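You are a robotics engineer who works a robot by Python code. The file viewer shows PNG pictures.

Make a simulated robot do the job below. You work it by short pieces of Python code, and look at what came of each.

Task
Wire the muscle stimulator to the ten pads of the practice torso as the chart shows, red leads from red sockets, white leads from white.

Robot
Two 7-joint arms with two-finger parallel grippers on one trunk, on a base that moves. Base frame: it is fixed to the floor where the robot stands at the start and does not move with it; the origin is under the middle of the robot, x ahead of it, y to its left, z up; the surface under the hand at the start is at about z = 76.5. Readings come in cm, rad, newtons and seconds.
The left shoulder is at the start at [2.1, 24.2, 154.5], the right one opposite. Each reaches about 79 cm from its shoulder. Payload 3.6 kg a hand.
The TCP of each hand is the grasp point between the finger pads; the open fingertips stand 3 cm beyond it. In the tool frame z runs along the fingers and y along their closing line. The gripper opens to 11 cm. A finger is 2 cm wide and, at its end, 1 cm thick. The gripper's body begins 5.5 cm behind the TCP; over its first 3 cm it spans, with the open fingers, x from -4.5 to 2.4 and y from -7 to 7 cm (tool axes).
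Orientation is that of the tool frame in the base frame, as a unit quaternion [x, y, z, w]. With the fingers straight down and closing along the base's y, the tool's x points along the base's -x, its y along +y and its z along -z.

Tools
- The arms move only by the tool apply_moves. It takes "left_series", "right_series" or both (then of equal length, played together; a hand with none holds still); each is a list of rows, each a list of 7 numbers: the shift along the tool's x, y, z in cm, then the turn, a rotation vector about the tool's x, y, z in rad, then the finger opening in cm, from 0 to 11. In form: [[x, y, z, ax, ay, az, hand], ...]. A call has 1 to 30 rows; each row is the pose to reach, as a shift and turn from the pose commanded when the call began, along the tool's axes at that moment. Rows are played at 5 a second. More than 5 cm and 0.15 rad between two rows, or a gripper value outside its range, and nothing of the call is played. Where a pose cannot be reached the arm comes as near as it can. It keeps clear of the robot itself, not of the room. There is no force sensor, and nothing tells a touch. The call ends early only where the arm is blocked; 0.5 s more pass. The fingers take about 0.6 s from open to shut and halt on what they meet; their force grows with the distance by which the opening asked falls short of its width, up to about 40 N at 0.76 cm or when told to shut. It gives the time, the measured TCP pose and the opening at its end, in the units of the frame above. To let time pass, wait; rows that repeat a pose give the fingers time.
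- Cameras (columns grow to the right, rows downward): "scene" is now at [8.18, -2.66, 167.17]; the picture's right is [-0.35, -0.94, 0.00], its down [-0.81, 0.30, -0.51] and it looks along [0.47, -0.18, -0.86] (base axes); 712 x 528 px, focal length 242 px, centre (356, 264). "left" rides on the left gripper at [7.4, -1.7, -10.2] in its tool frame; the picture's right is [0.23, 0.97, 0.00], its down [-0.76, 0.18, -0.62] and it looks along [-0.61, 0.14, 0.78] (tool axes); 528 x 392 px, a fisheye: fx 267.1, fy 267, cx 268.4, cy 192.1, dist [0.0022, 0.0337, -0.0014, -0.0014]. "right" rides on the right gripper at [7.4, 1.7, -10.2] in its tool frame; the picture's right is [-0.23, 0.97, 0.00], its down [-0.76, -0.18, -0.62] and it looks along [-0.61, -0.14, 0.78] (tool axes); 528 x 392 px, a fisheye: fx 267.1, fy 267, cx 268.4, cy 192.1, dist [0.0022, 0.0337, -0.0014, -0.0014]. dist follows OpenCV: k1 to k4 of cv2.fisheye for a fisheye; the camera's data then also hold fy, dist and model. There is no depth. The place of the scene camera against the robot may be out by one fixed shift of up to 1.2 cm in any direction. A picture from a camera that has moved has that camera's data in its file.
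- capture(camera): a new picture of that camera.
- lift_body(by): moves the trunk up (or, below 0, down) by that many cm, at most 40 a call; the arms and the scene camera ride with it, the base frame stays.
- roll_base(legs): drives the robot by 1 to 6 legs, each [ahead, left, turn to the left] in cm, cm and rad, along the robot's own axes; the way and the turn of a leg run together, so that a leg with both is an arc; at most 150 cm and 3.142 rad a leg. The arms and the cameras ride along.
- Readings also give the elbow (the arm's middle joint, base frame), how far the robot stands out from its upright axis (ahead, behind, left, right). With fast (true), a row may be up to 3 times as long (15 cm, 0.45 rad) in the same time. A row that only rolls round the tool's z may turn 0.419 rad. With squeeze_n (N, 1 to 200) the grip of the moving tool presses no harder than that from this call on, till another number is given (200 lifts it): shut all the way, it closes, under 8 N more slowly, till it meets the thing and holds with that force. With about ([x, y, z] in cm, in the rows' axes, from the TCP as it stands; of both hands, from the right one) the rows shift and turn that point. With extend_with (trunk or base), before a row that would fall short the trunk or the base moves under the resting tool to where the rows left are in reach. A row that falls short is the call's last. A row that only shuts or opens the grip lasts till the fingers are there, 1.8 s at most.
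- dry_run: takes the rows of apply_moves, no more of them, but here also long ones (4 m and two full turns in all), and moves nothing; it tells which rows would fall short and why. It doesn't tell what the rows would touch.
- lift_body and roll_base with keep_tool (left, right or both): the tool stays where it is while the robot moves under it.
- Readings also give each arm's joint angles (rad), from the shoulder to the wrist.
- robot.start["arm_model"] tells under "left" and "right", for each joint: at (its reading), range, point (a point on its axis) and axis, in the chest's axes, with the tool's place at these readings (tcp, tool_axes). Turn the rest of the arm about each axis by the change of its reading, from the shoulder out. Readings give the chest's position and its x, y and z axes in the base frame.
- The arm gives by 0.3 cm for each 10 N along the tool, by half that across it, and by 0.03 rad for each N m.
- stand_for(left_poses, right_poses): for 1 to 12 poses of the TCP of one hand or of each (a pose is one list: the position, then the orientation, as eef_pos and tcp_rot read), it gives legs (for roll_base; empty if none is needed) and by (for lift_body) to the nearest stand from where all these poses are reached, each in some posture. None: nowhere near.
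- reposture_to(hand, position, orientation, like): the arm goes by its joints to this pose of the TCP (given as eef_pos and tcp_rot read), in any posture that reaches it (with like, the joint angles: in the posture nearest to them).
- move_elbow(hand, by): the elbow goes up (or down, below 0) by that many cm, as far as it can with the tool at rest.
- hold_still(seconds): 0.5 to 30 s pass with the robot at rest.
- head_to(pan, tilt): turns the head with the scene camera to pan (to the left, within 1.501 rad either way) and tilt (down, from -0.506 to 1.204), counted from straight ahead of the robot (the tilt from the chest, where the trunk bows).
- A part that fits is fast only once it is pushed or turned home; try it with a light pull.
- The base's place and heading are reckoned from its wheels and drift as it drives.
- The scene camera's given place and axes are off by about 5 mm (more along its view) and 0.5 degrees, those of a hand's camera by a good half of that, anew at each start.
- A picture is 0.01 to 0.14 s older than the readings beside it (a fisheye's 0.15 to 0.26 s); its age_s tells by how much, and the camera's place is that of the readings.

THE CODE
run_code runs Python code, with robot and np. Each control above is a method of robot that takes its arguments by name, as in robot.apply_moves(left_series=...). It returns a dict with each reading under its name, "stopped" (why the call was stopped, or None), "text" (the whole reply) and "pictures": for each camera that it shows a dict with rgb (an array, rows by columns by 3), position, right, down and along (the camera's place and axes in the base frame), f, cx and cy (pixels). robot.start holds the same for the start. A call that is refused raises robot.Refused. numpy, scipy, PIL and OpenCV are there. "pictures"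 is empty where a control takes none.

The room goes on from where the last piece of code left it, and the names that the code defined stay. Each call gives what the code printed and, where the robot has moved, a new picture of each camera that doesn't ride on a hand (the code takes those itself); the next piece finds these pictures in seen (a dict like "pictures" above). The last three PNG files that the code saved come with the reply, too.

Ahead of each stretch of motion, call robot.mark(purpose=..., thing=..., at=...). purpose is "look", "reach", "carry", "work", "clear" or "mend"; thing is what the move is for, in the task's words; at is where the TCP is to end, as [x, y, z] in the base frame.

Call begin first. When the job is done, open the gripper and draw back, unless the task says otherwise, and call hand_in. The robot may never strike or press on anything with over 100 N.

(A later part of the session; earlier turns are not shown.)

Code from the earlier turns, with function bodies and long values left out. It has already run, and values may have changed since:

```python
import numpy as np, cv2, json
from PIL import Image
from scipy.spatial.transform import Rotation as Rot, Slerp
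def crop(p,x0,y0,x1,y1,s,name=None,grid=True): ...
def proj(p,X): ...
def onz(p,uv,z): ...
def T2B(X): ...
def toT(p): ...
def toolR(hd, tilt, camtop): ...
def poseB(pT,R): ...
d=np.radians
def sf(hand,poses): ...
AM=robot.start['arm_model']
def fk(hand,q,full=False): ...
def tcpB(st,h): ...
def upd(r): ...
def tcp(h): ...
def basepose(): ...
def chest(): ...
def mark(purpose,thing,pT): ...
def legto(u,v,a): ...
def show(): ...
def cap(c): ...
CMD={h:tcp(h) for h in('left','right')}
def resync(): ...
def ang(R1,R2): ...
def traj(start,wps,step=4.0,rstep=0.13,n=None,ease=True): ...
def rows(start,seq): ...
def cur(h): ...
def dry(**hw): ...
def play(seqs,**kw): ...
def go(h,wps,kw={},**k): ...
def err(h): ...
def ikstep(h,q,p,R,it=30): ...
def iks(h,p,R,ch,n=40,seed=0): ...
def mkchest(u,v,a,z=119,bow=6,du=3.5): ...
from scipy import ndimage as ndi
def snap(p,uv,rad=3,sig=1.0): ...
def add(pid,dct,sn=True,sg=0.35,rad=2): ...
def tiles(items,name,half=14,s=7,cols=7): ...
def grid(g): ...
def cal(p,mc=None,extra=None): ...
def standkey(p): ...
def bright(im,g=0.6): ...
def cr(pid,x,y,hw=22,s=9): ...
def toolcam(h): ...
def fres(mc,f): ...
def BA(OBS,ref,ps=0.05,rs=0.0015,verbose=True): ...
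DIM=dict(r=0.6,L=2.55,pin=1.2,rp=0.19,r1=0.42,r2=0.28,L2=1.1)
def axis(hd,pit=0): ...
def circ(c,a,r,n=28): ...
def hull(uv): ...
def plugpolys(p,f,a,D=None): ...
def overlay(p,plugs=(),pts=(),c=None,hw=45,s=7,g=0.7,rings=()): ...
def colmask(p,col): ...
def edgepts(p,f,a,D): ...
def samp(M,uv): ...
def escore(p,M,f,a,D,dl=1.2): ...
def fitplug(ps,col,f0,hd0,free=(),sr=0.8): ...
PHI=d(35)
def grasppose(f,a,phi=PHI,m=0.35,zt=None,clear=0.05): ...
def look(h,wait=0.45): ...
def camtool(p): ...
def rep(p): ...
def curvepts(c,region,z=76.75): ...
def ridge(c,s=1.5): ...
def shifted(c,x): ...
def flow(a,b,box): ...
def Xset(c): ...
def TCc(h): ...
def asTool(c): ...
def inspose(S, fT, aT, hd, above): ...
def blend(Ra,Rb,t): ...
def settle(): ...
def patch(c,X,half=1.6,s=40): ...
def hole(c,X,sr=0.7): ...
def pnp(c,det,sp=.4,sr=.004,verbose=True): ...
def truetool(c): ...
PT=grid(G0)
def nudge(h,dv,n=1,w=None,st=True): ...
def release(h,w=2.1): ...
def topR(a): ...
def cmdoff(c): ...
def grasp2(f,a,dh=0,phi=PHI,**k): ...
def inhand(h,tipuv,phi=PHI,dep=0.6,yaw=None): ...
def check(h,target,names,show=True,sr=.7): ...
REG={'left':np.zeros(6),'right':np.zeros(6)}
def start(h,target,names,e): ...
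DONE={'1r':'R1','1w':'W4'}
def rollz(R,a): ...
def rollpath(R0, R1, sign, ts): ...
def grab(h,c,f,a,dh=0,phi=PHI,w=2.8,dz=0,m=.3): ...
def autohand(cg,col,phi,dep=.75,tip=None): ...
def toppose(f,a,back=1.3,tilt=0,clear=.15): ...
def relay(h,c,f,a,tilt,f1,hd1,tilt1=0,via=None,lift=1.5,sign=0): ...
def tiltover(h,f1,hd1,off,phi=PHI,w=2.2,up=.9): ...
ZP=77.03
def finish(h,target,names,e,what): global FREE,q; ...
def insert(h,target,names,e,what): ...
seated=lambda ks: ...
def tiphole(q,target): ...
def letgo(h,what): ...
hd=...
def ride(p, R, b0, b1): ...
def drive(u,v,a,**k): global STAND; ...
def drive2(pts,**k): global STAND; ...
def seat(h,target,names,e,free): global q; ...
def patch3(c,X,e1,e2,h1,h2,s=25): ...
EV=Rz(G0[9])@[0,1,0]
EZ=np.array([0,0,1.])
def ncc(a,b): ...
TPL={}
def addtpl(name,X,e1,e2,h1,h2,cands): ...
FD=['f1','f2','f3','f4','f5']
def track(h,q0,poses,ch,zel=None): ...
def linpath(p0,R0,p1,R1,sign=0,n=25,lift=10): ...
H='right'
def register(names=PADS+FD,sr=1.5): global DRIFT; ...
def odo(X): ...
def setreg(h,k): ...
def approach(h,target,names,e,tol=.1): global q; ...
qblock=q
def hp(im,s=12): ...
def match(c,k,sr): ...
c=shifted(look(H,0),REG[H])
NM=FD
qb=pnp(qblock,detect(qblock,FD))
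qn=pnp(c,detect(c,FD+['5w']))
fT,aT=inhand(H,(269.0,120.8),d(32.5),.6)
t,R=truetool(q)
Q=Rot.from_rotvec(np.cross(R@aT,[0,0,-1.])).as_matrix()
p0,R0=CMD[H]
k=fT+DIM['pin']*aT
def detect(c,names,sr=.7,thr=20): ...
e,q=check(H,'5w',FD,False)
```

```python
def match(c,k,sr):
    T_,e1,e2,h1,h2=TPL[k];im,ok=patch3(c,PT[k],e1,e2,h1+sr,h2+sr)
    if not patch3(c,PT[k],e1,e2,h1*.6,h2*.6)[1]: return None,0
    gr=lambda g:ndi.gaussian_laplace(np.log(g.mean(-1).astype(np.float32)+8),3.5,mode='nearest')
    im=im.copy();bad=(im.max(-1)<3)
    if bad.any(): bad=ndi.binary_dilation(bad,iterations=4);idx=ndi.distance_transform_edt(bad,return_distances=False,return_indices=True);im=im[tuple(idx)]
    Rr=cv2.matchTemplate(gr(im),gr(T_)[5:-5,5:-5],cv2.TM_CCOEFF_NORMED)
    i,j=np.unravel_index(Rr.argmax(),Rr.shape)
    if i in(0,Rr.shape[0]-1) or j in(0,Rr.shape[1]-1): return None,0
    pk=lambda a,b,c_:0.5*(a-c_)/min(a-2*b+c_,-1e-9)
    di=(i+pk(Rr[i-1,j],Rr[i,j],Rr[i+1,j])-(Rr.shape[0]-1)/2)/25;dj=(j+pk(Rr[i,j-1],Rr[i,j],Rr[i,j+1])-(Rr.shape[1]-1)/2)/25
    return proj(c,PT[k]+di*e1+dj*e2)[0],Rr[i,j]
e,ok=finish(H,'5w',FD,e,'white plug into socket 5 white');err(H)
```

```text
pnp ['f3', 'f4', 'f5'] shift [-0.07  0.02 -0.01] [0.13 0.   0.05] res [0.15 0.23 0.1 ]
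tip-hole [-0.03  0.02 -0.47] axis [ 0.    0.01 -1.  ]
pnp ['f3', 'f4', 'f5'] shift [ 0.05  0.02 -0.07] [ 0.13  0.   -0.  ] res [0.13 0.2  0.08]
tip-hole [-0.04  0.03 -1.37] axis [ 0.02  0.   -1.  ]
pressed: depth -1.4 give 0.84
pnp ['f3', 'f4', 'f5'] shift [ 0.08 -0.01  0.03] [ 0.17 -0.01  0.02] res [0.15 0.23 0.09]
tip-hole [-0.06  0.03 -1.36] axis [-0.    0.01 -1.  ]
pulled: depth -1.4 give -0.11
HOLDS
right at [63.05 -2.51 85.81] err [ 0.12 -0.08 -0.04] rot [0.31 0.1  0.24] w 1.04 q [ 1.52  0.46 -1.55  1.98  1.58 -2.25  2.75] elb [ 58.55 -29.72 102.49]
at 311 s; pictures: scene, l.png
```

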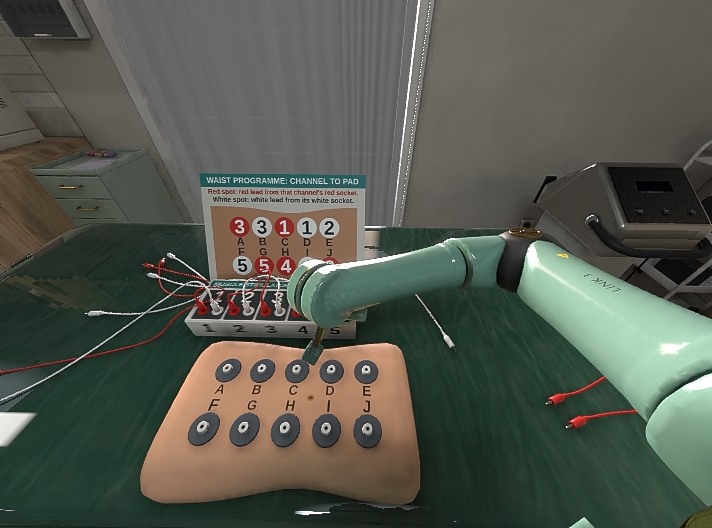

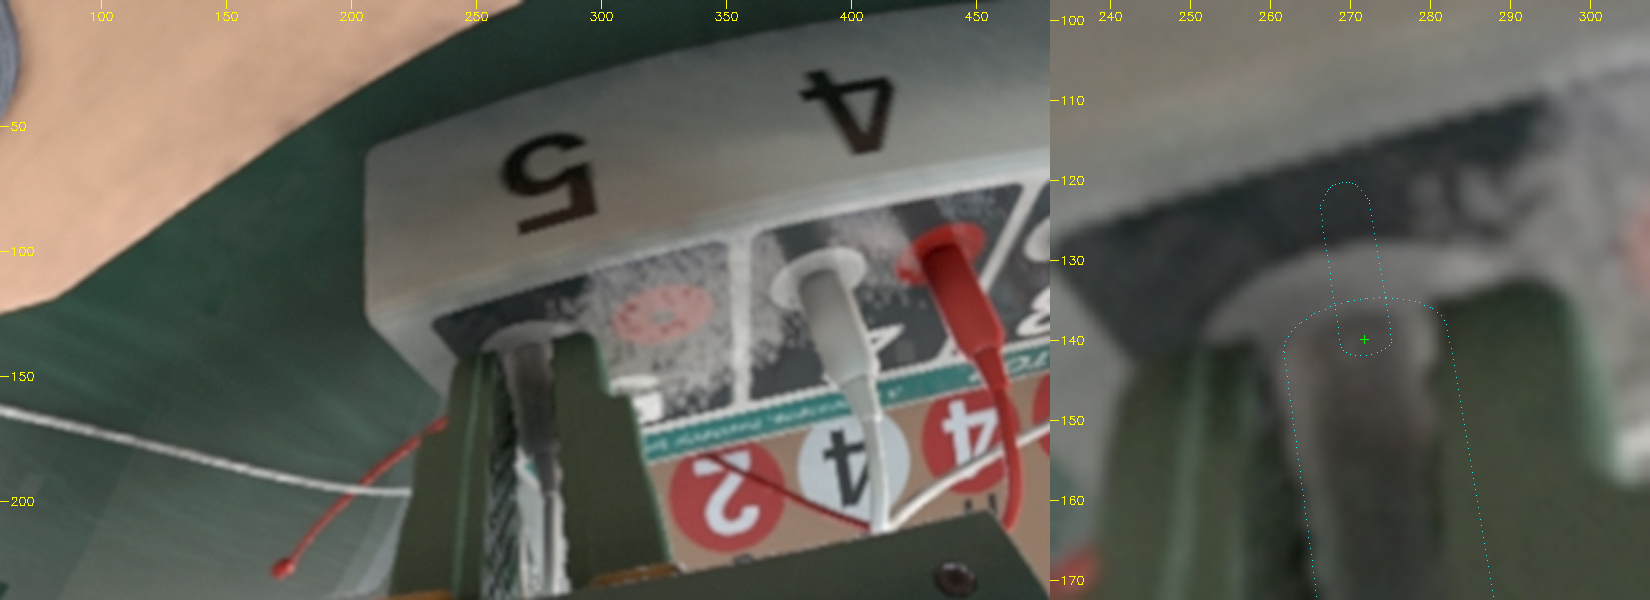

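```python
import inspect
s=look('scene',0)
Image.fromarray(s['rgb']).resize((1424,1056),Image.LANCZOS).save('s.png')
crop(s,500,330,700,500,6).save('l.png') if hasattr(crop(s,500,330,700,500,6),'save') else Image.fromarray(crop(s,500,330,700,500,6)).save('l.png')
show()
```

```text
t 310.5 base [10.82 -9.3   0.34] chest [ 18.34  -6.37 111.  ] bow 13.0 out [54.4, 28.1, 58.9, 41.0]
left [ 19.59  52.69 101.16] w 2.86 q [ 1.94  2.1  -1.4   2.43  1.85 -2.09  2.  ] elbow [-10.16  39.51 109.27]
right [63.05 -2.51 85.81] w 1.04 q [ 1.52  0.46 -1.55  1.98  1.58 -2.25  2.75] elbow [ 58.55 -29.72 102.49]
at 311 s; pictures: s.png, l.png
```

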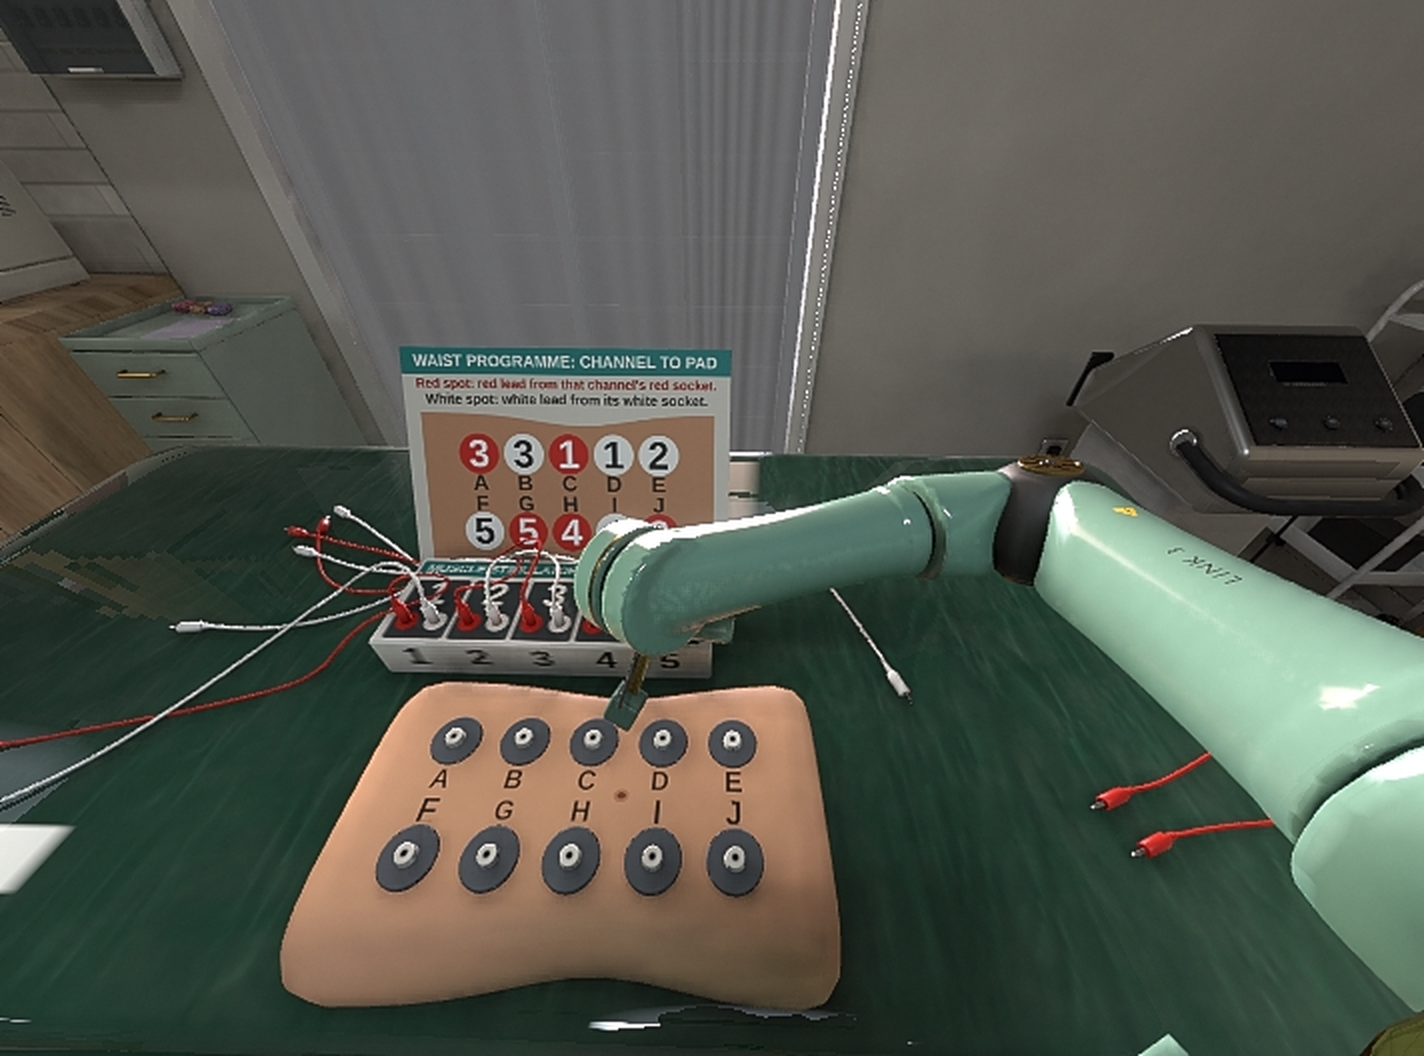

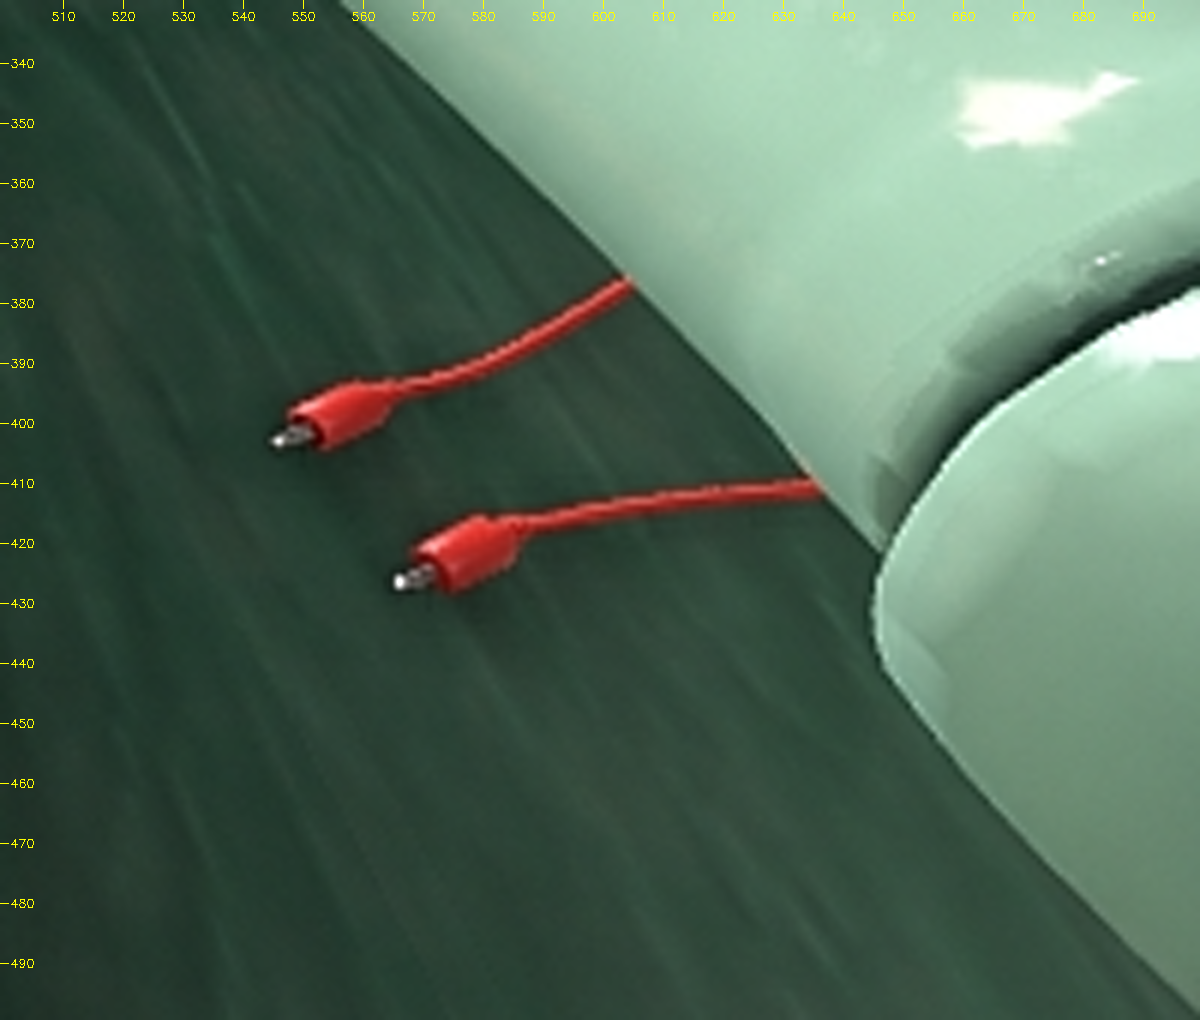

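```python
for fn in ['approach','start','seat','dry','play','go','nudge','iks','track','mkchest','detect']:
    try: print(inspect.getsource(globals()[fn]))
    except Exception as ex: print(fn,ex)
t1=onz(s,(546,403),ZP);b1=onz(s,(565,394),ZP);print(t1,b1)
hd=np.arctan2(*(t1-b1)[1::-1]);print(np.degrees(hd))
f,a=fitplug([s],'r',t1-axis(hd)*1.42,hd)
t2=onz(s,(566,426),ZP);b2=onz(s,(588,416),ZP);hd2=np.arctan2(*(t2-b2)[1::-1])
f2,a2=fitplug([s],'r',t2-axis(hd2)*1.42,hd2)
print(np.degrees(np.arctan2(CMD['right'][1][1,2],CMD['right'][1][0,2])))
```

```text
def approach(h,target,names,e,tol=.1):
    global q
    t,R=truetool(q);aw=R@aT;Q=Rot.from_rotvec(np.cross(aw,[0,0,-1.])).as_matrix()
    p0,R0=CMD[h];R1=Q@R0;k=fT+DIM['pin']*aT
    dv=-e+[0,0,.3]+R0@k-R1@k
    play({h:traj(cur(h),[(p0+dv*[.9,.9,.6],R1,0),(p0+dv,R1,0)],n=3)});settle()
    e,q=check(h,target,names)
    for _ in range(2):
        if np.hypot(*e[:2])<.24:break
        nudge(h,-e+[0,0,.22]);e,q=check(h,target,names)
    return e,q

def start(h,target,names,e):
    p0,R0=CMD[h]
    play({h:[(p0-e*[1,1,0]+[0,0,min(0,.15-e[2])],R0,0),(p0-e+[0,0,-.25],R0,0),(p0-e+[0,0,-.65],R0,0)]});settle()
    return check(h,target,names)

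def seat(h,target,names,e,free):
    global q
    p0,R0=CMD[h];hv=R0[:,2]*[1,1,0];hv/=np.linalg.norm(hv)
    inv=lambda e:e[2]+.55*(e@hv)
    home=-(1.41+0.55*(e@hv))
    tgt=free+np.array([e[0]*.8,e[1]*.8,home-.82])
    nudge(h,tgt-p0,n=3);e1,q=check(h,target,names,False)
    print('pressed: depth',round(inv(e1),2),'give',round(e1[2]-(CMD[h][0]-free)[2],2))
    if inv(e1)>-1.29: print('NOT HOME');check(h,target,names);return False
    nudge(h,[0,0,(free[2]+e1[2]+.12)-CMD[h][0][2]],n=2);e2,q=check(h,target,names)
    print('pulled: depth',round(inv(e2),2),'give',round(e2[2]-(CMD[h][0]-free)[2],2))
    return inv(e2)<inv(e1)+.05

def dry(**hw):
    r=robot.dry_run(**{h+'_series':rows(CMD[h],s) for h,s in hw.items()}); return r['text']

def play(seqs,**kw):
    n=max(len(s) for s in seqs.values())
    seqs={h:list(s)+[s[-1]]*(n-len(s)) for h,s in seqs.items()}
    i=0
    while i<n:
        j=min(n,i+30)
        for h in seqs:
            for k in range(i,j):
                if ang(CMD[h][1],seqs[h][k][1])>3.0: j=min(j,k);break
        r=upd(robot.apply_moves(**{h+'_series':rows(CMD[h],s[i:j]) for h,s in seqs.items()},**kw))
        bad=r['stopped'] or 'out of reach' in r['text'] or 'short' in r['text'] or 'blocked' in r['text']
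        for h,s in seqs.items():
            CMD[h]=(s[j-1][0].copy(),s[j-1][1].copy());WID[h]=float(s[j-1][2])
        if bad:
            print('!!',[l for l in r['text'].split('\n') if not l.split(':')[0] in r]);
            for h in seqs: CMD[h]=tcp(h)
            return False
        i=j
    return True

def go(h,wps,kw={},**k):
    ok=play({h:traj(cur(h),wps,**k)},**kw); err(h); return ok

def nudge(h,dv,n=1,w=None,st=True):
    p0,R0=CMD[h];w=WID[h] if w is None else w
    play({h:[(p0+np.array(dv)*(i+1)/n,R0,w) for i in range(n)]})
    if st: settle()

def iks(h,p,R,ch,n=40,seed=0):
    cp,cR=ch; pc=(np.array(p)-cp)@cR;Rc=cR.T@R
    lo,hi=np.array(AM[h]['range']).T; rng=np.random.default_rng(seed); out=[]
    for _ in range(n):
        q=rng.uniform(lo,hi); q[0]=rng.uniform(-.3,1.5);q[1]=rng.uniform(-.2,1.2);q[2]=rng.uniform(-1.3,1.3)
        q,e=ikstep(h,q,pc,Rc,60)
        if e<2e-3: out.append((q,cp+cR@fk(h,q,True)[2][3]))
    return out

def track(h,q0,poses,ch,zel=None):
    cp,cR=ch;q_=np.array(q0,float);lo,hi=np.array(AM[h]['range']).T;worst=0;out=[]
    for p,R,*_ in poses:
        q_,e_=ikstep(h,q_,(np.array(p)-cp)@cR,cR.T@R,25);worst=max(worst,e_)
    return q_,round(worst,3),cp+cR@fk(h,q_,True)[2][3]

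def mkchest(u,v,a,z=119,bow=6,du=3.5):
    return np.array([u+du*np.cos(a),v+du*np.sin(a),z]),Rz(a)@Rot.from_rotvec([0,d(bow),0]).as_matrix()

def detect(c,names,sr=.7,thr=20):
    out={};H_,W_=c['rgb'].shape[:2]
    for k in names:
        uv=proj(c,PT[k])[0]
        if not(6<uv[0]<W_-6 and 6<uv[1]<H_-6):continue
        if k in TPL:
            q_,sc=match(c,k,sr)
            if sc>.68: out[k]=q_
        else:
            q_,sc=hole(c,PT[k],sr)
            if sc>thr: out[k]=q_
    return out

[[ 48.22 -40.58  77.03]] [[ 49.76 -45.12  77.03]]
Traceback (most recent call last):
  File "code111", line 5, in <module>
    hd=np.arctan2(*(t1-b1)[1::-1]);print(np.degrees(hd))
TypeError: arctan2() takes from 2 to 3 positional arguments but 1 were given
at 311 s; pictures: none, as the robot has not moved
```

```python
def seed(c,tip,back,z=ZP):
    t=onz(c,tip,z)[0];b=onz(c,back,z)[0];hd=np.arctan2(t[1]-b[1],t[0]-b[0]);return t-axis(hd)*1.42,hd
f0,hd=seed(s,(546,403),(565,394));f,a=fitplug([s],'r',f0,hd)
f0,hd=seed(s,(566,426),(588,416));f2,a2=fitplug([s],'r',f0,hd)
print(np.degrees(np.arctan2(CMD['right'][1][1,2],CMD['right'][1][0,2])))
H='right'
p0,R0=CMD[H];hv=R0[:,2]*[1,1,0];hv/=np.linalg.norm(hv)
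def path_out(gp,gR,sign,mid,zt=96,w=2.8,hov=6):
    p0,R0=CMD[H];hv=R0[:,2]*[1,1,0];hv/=np.linalg.norm(hv)
    Rs,ro=rollpath(R0,gR,sign,[.05,.5,.93])
    A=p0-hv*1.9+[0,0,2.6];B=p0-hv*4+[0,0,7];E=gp+[0,0,hov]
    return [(A,R0,2.0),(B,Rs[0],2.0),(np.array(mid,float),Rs[1],w),(E+[0,0,3],Rs[2],w),(E,gR,w)],ro
for ff,aa in((f,a),(f2,a2)):
  for dh in (-5,-12):
    gp,gR=grasp2(ff,aa,d(dh))
    wp,ro=path_out(gp,gR,-1,(55,-24,96))
    print(dh,np.degrees(ro),gp,dry(right=traj(cur(H),wp+[(gp,gR,2.8)]))[:400])
```

```text
plug [ 48.59 -41.75  77.03] hd 109.2 pit 0.0 score 0.68 {}
plug [ 44.78 -43.    77.03] hd 109.4 pit 0.0 score 0.71 {}
-7.696123987850001
Traceback (most recent call last):
  File "code112", line 17, in <module>
    print(dh,np.degrees(ro),gp,dry(right=traj(cur(H),wp+[(gp,gR,2.8)]))[:400])
                               ~~~^^^^^^^^^^^^^^^^^^^^^^^^^^^^^^^^^^^^^
  File "code11", line 27, in dry
    r=robot.dry_run(**{h+'_series':rows(CMD[h],s) for h,s in hw.items()}); return r['text']
Refused: the rows must be a list of 1 to 30 entries
at 311 s; pictures: none, as the robot has not moved
```

```python
for ff,aa in((f,a),(f2,a2)):
  for dh in (-5,-12):
    gp,gR=grasp2(ff,aa,d(dh))
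    wp,ro=path_out(gp,gR,0,(55,-24,96))
    seq=traj(cur(H),wp+[(gp,gR,2.8)])
    print(dh,np.degrees(ro),gp,len(seq),dry(right=seq)[:500])
```

```text
-5 84.59921135866963 [ 49.55 -44.95  78.98] 20 right hand would fall short: row 8, 9, 10, 11, 12 (row 8: joint 4 at its end (1 is at the shoulder); short by 2.2 cm and 0.052 rad; another posture of the arm reaches the last pose; with extend_with the robot looks for a place from which the rows are in reach)
-12 91.97443703840379 [ 49.34 -44.99  78.98] 20 right hand would fall short: row 8, 9, 10, 11, 12, 13, 14, 15, 16, 17 (row 8: joint 4 at its end (1 is at the shoulder); short by 4.2 cm and 0.122 rad; another posture of the arm reaches the last pose; with extend_with the robot looks for a place from which the rows are in reach)
-5 84.33770549368049 [ 45.75 -46.19  78.98] 20 right hand would fall short: row 8, 9, 10, 11, 12, 13 (row 8: joint 4 at its end (1 is at the shoulder); short by 2.0 cm and 0.052 rad; another posture of the arm reaches the last pose; with extend_with the robot looks for a place from which the rows are in reach)
-12 91.72257779532472 [ 45.54 -46.23  78.98] 20 right hand would fall short: row 8, 9, 10, 11, 12, 13, 14, 15, 16, 17, 18, 19 (row 8: joint 4 at its end (1 is at the shoulder); short by 3.9 cm and 0.122 rad; another posture of the arm reaches the last pose; with extend_with the robot looks for a place from which the rows are in reach)
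at 311 s; pictures: scene
```

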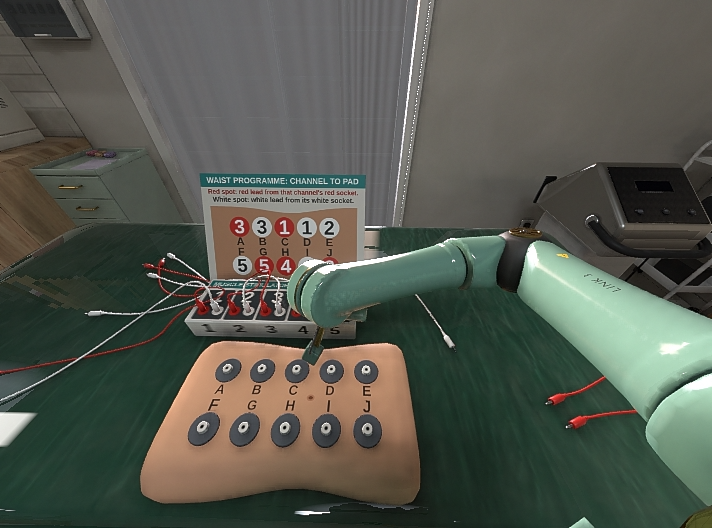

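```python
for mid in [(63,-26,94),(64,-32,92)]:
  for dh in (0,-5):
    gp,gR=grasp2(f,a,d(dh))
    wp,ro=path_out(gp,gR,0,mid)
    seq=traj(cur(H),wp+[(gp,gR,2.8)])
    print(mid,dh,np.degrees(ro),gp,len(seq),dry(right=seq)[:300])
```

```text
(63, -26, 94) 0 79.15938348483049 [ 49.69 -44.91  78.98] 20 right hand would fall short: row 17 (row 17: joint 5 at its end (1 is at the shoulder); short by 0.9 cm and 0.052 rad; another posture of the arm reaches the last pose; with extend_with the robot looks for a place from which the rows are in reach)
(63, -26, 94) -5 84.59921135866963 [ 49.55 -44.95  78.98] 20 every row is in reach
(64, -32, 92) 0 79.15938348483049 [ 49.69 -44.91  78.98] 22 right hand would fall short: row 19 (row 19: joint 5 at its end (1 is at the shoulder); short by 0.8 cm and 0.052 rad; another posture of the arm reaches the last pose; with extend_with the robot looks for a place from which the rows are in reach)
(64, -32, 92) -5 84.59921135866963 [ 49.55 -44.95  78.98] 22 every row is in reach
at 311 s; pictures: scene
```

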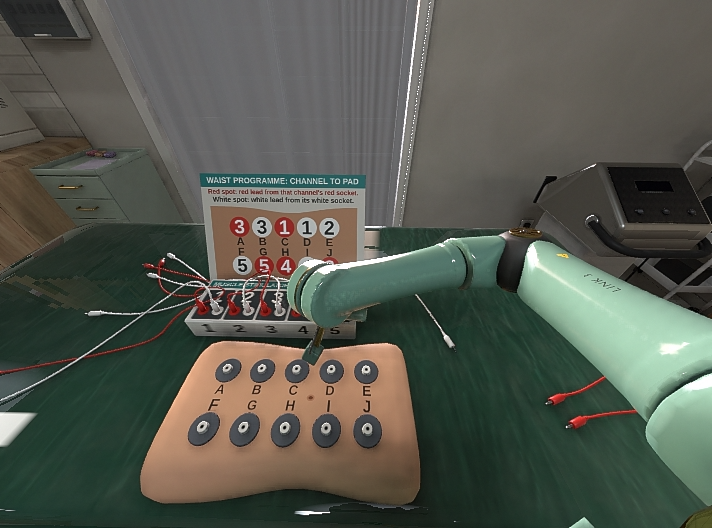

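```python
gp,gR=grasp2(f,a,d(-6))
wp,ro=path_out(gp,gR,0,(62,-26,97))
seq=traj(cur(H),wp+[(gp,gR,2.8)]);r=dry(right=seq);print(r[:300])
if 'every row' in r:
    DONE['5w']='W5';p0,R0,wp0,hv=letgo('right','white lead in socket 5 white')
    mark('reach','last red lead, plug',gp)
    wp,ro=path_out(gp,gR,0,(62,-26,97))
    go(H,wp);settle();c=look(H,0)
    f,a=fitplug([c],'r',f,np.arctan2(a[1],a[0]),sr=1.2)
    Image.fromarray(np.hstack([cv2.resize(c['rgb'],None,fx=1.6,fy=1.6)[:627],overlay(c,[(f,a)])[:627]])).save('l.png');show()
```

```text
every row is in reach
right at [ 49.65 -45.06  85.06] err [ 0.13 -0.1   0.08] rot [ 0.2  -0.22 -0.24] w 2.73 q [ 2.21  2.15 -2.19  1.75  2.87 -1.94  1.92] elb [ 25.08 -58.42 103.04]
plug [ 48.19 -41.55  77.03] hd 107.0 pit 0.0 score 0.57 {}
t 316.1 base [10.82 -9.3   0.34] chest [ 18.4   -6.41 110.88] bow 13.0 out [33.6, 28.1, 58.9, 67.2]
left [ 19.54  52.62 101.18] w 2.86 q [ 1.95  2.1  -1.4   2.43  1.86 -2.1   2.  ] elbow [ -9.8   39.3  108.84]
right [ 49.64 -45.09  85.07] w 2.73 q [ 2.21  2.15 -2.19  1.75  2.86 -1.94  1.92] elbow [ 25.11 -58.62 102.77]
at 316 s; pictures: scene, l.png
```

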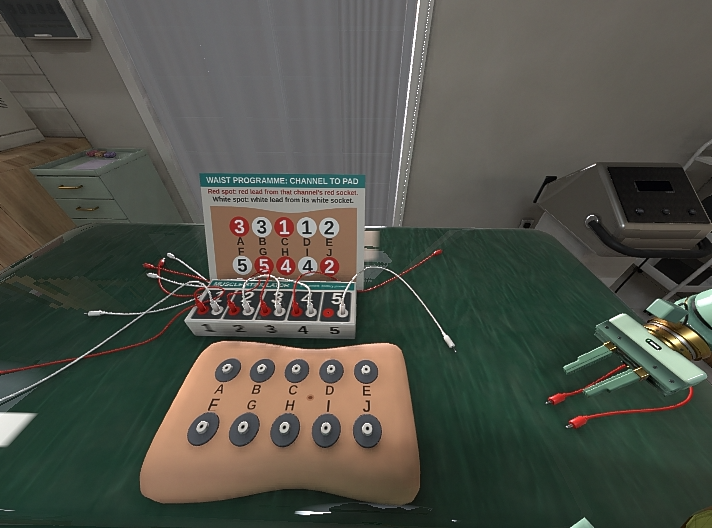

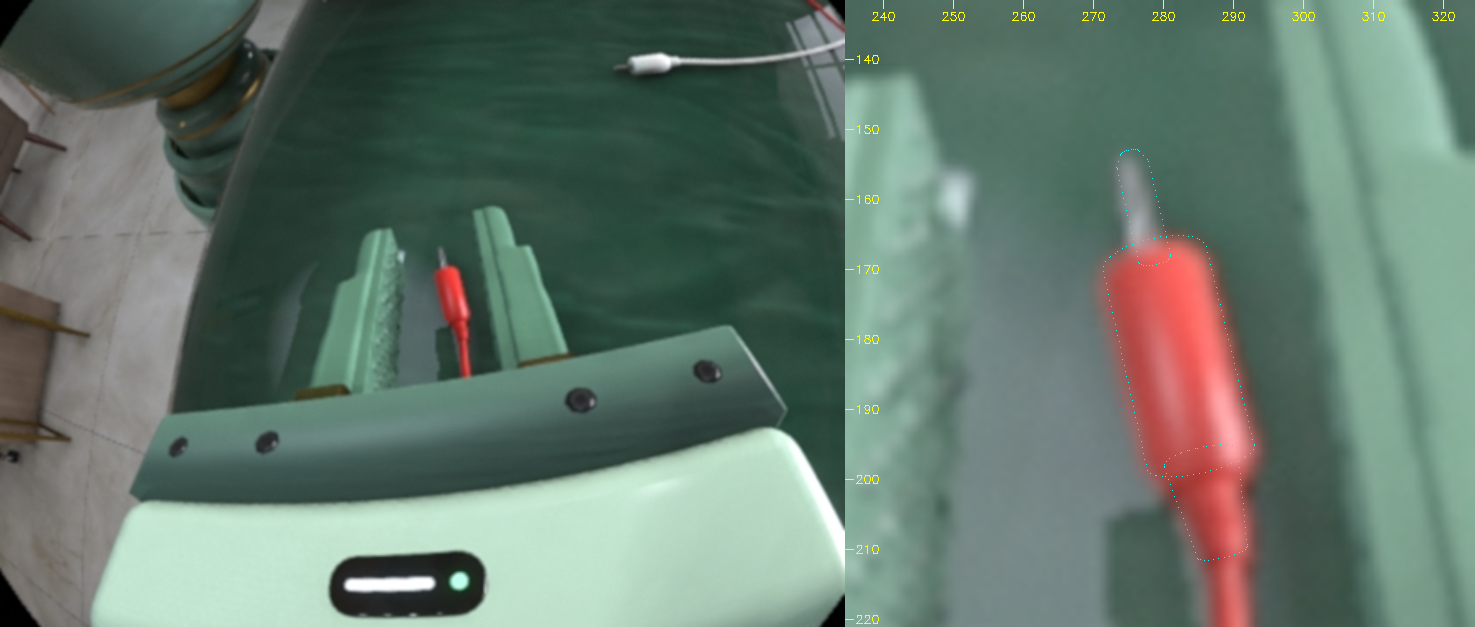

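```python
cg=grab(H,c,f,a,dh=d(-4),dz=.15,m=.45)
fT,aT=autohand(cg,'r',PHI,dep=.6)
```

```text
dz [ 0.05  0.02 -0.02] w 1.03
corner [ 48.75 -42.9   76.55]
tip px [267.4 122.5] f [ 0.24 -0.06  3.63] a [ 0.57 -0.04  0.82]
at 318 s; pictures: scene, r.png
```

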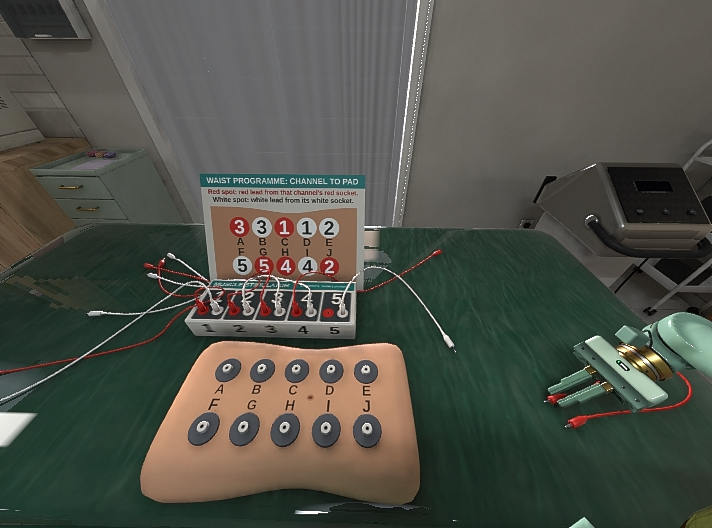

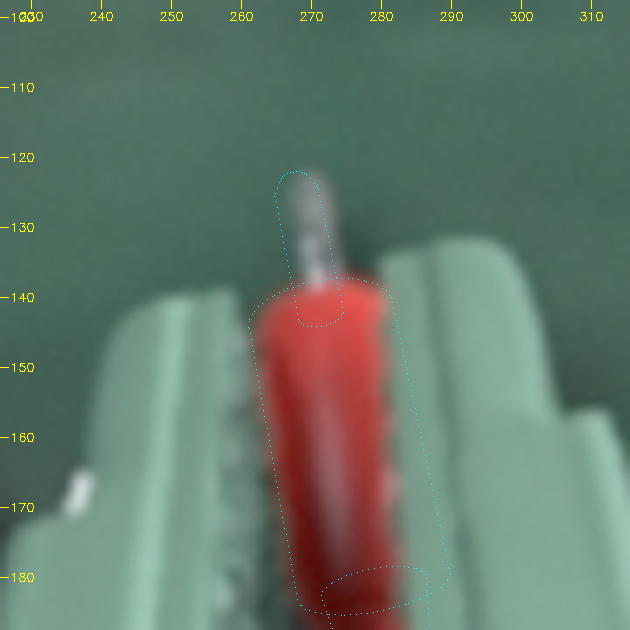

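```python
fT,aT=inhand(H,(269.0,122),PHI,.6);print(fT,aT)
def path_in(ip,iR,sign,mid,lift=5,pre=(4,7)):
    p0,R0=CMD[H];hv=iR[:,2]*[1,1,0];hv/=np.linalg.norm(hv)
    Rs,ro=rollpath(R0,iR,sign,[.06,.52,.96])
    return [(p0+[0,0,lift],Rs[0],0),(np.array(mid,float),Rs[1],0),(ip-hv*pre[0]+[0,0,pre[1]],Rs[2],0),(ip-hv*1.2+[0,0,1.5],iR,0),(ip,iR,0)],ro
ip,iR=inspose(odo(PT['5r']),fT,aT,d(-5),2.3);print(ip)
wp,ro=path_in(ip,iR,0,(61,-27,97))
seq=traj(cur(H),wp);r=dry(right=seq);print(np.degrees(ro),len(seq),r[:300])
if 'every row' in r:
    mark('carry','red lead to socket 5 red',ip);setreg(H,'5r')
    play({H:seq});settle();err(H)
    e,q=check(H,'5r',FD)
    Image.fromarray(overlay(asTool(q),[(fT,aT)],c=(270,143),hw=45,s=7)).save('r.png')
```

```text
[ 0.25 -0.    3.64] [ 0.57 -0.    0.82]
[63.13  0.64 89.21]
-90.57629060136802 21 every row is in reach
right at [63.13  0.47 89.41] err [-0.   -0.17  0.2 ] rot [-0.02  0.28 -0.2 ] w 1.02 q [ 2.21  0.18 -2.21  1.94  1.67 -1.49  2.69] elb [ 56.87 -22.28 121.64]
pnp ['f5'] shift [-0.05  0.02 -0.04] [ 0.    0.01 -0.  ] res [0.]
tip-hole [-0.05 -0.12  2.59] axis [-0. -0. -1.]
at 323 s; pictures: scene, l.png, r.png
```

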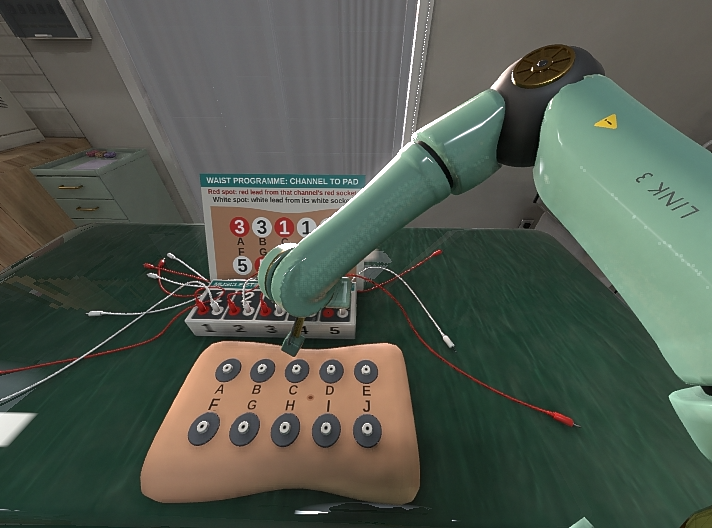

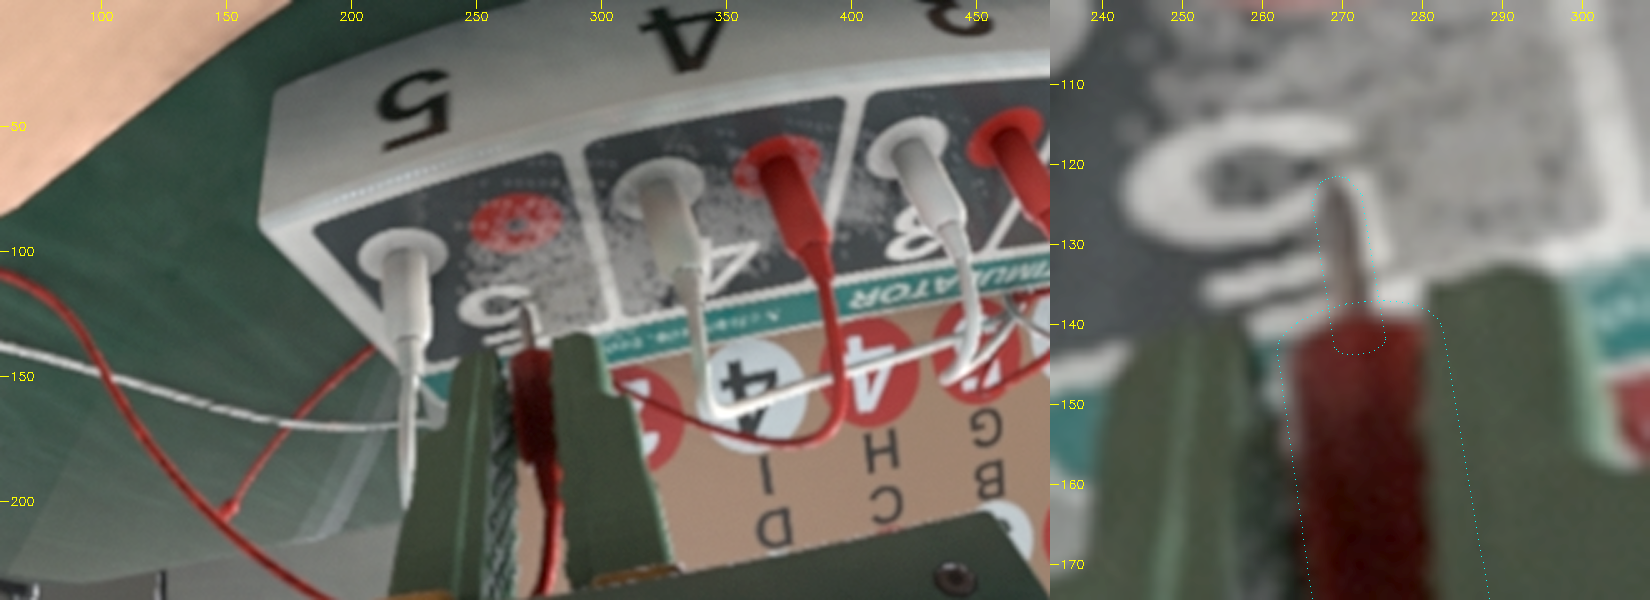

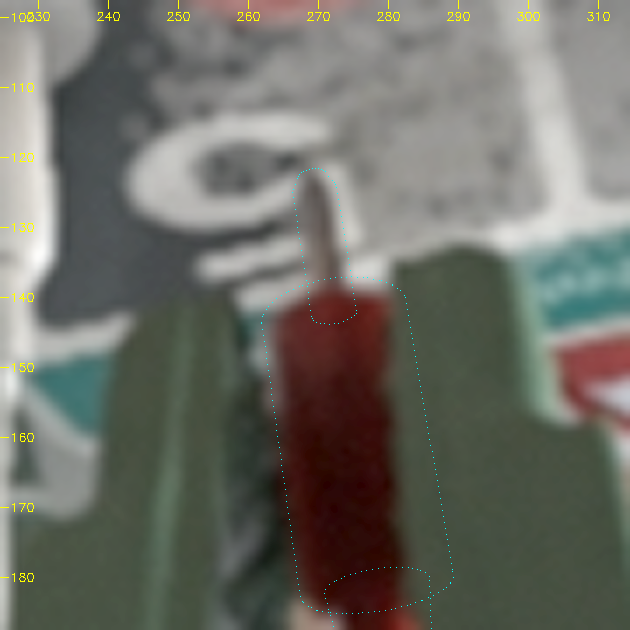

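```python
im=overlay(q,[(truetool(q)[0]+truetool(q)[1]@fT,truetool(q)[1]@aT)],pts=[PT['5r'],PT['5w'],PT['4w'],PT['4r']],c=(300,100),hw=100,s=6,rings=[(PT[k],1.2) for k in ['5r','5w','4w','4r']])
Image.fromarray(im).save('l.png');print(proj(q,PT['5r']))
```

```text
[[265.8   89.51]]
at 323 s; pictures: l.png
```

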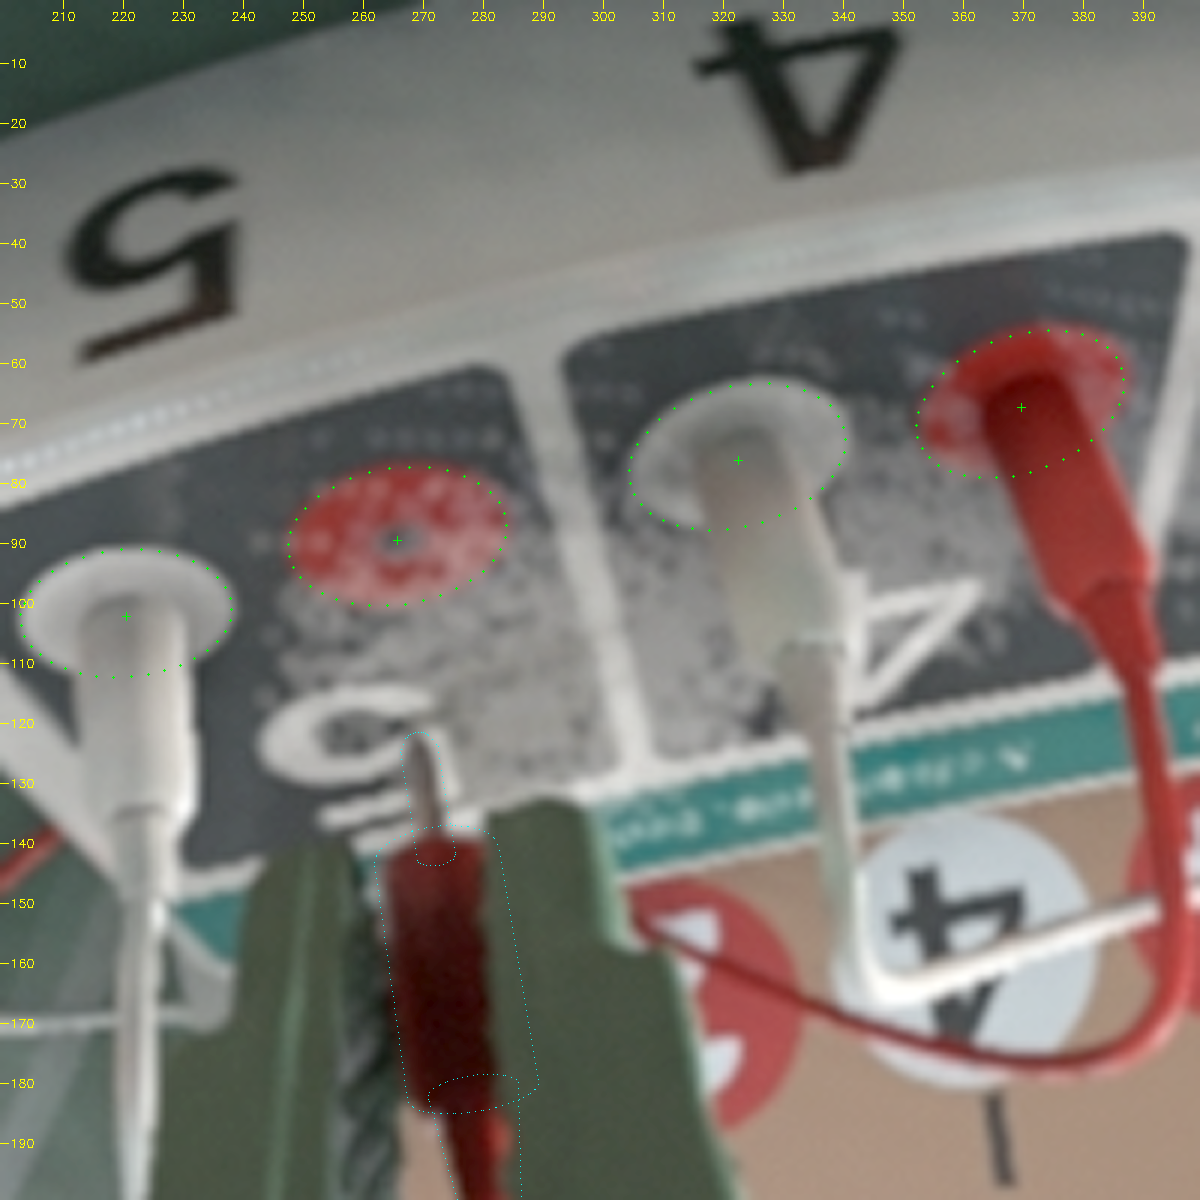

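```python
e,ok=insert(H,'5r',FD,e,'red lead into socket 5 red')
```

```text
pnp ['f3', 'f4', 'f5'] shift [ 0.03 -0.07 -0.05] [ 0.14 -0.   -0.02] res [0.16 0.26 0.11]
tip-hole [ 0.04 -0.18  0.27] axis [ 0.01 -0.   -1.  ]
pnp ['f3', 'f4', 'f5'] shift [ 0.15 -0.03  0.11] [ 0.12 -0.02  0.06] res [0.15 0.26 0.13]
tip-hole [-0.03  0.02 -0.77] axis [ 0.   -0.01 -1.  ]
pnp ['f3', 'f4', 'f5'] shift [-0.27  0.1  -0.12] [ 0.23  0.02 -0.01] res [0.16 0.21 0.07]
tip-hole [ 0.01  0.05 -1.45] axis [ 0.02 -0.   -1.  ]
pressed: depth -1.45 give 0.76
pnp ['f3', 'f4', 'f5'] shift [ 0.06 -0.07  0.18] [ 0.22 -0.02  0.  ] res [0.21 0.32 0.13]
tip-hole [-0.02  0.04 -1.44] axis [ 0. -0. -1.]
pulled: depth -1.45 give -0.1
HOLDS
at 328 s; pictures: scene, l.png
```

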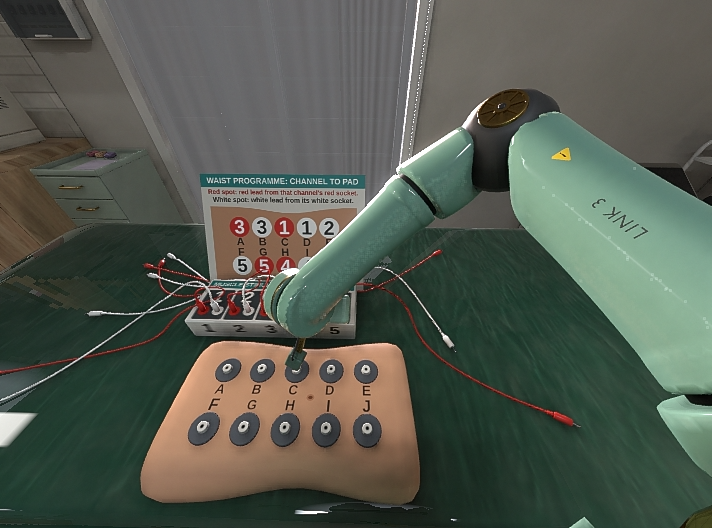

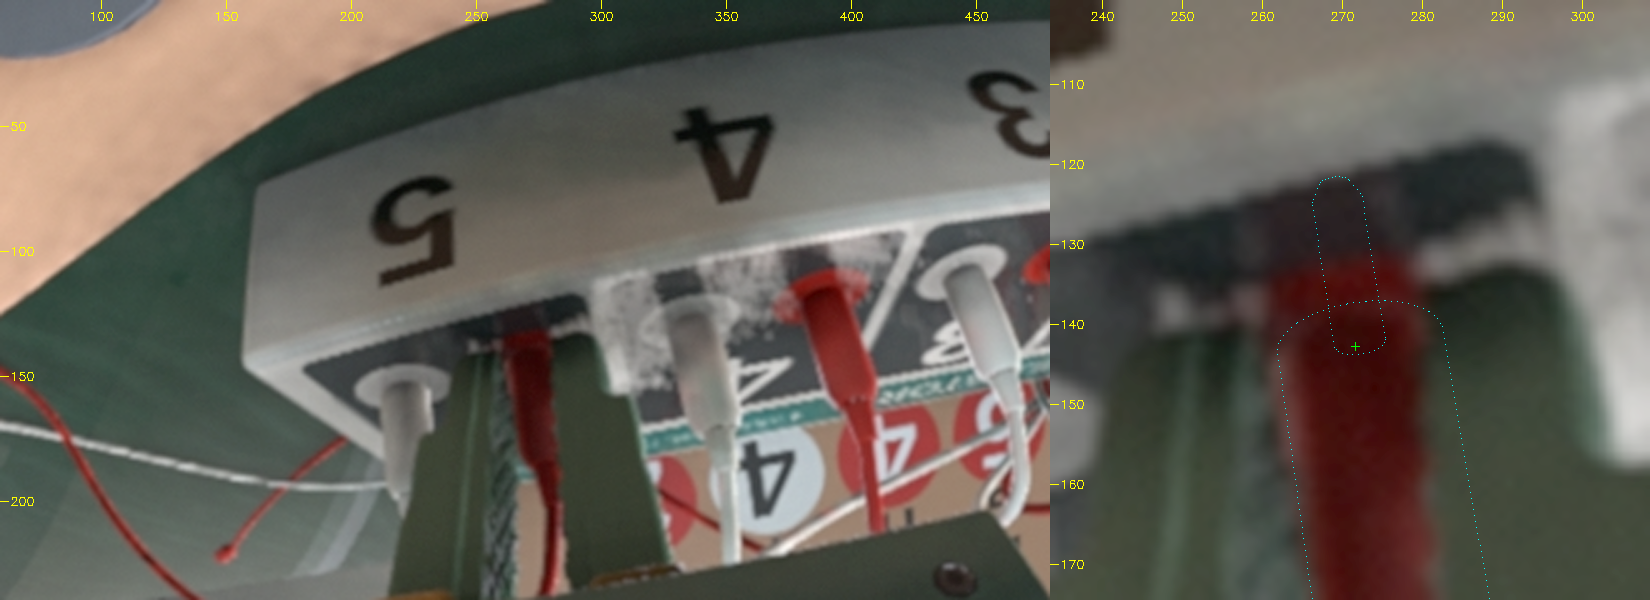

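```python
DONE['5r']='R5'
s=look('scene',0)
Image.fromarray(crop(s,70,235,370,345,5)).save('l.png')
for n,tip,back in [('3w?',(166,253),(177,259)),('2r?',(141,265),(154,267)),('4w?',(145,274),(158,277)),('3r?',(165,258),(160,266)),('2w',(85,313),(103,314))]:
    f0,hd=seed(s,tip,back);print(n,f0,np.degrees(hd))
print(AM['left']['range'],AM['left']['point'] if 'point' in AM['left'] else AM['left'].keys())
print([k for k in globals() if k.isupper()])
```

```text
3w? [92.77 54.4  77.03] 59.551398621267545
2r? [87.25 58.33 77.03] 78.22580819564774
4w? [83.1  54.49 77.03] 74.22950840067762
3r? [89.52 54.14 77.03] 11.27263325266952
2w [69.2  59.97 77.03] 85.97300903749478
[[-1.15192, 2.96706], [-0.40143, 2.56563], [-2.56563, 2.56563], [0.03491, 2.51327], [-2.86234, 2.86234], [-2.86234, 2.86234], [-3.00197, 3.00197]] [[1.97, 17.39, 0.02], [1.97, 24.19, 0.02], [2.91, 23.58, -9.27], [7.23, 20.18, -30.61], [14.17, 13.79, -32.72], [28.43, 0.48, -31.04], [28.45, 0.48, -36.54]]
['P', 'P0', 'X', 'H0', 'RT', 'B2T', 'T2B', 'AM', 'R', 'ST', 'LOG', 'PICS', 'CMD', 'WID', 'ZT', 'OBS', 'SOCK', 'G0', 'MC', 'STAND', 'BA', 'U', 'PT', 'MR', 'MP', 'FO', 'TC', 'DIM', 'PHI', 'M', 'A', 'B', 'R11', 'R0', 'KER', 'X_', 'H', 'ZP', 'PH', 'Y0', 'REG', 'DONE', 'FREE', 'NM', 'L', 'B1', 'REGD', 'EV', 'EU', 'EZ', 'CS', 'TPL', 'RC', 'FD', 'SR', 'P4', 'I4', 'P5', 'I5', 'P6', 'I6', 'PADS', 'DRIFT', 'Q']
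at 328 s; pictures: l.png
```

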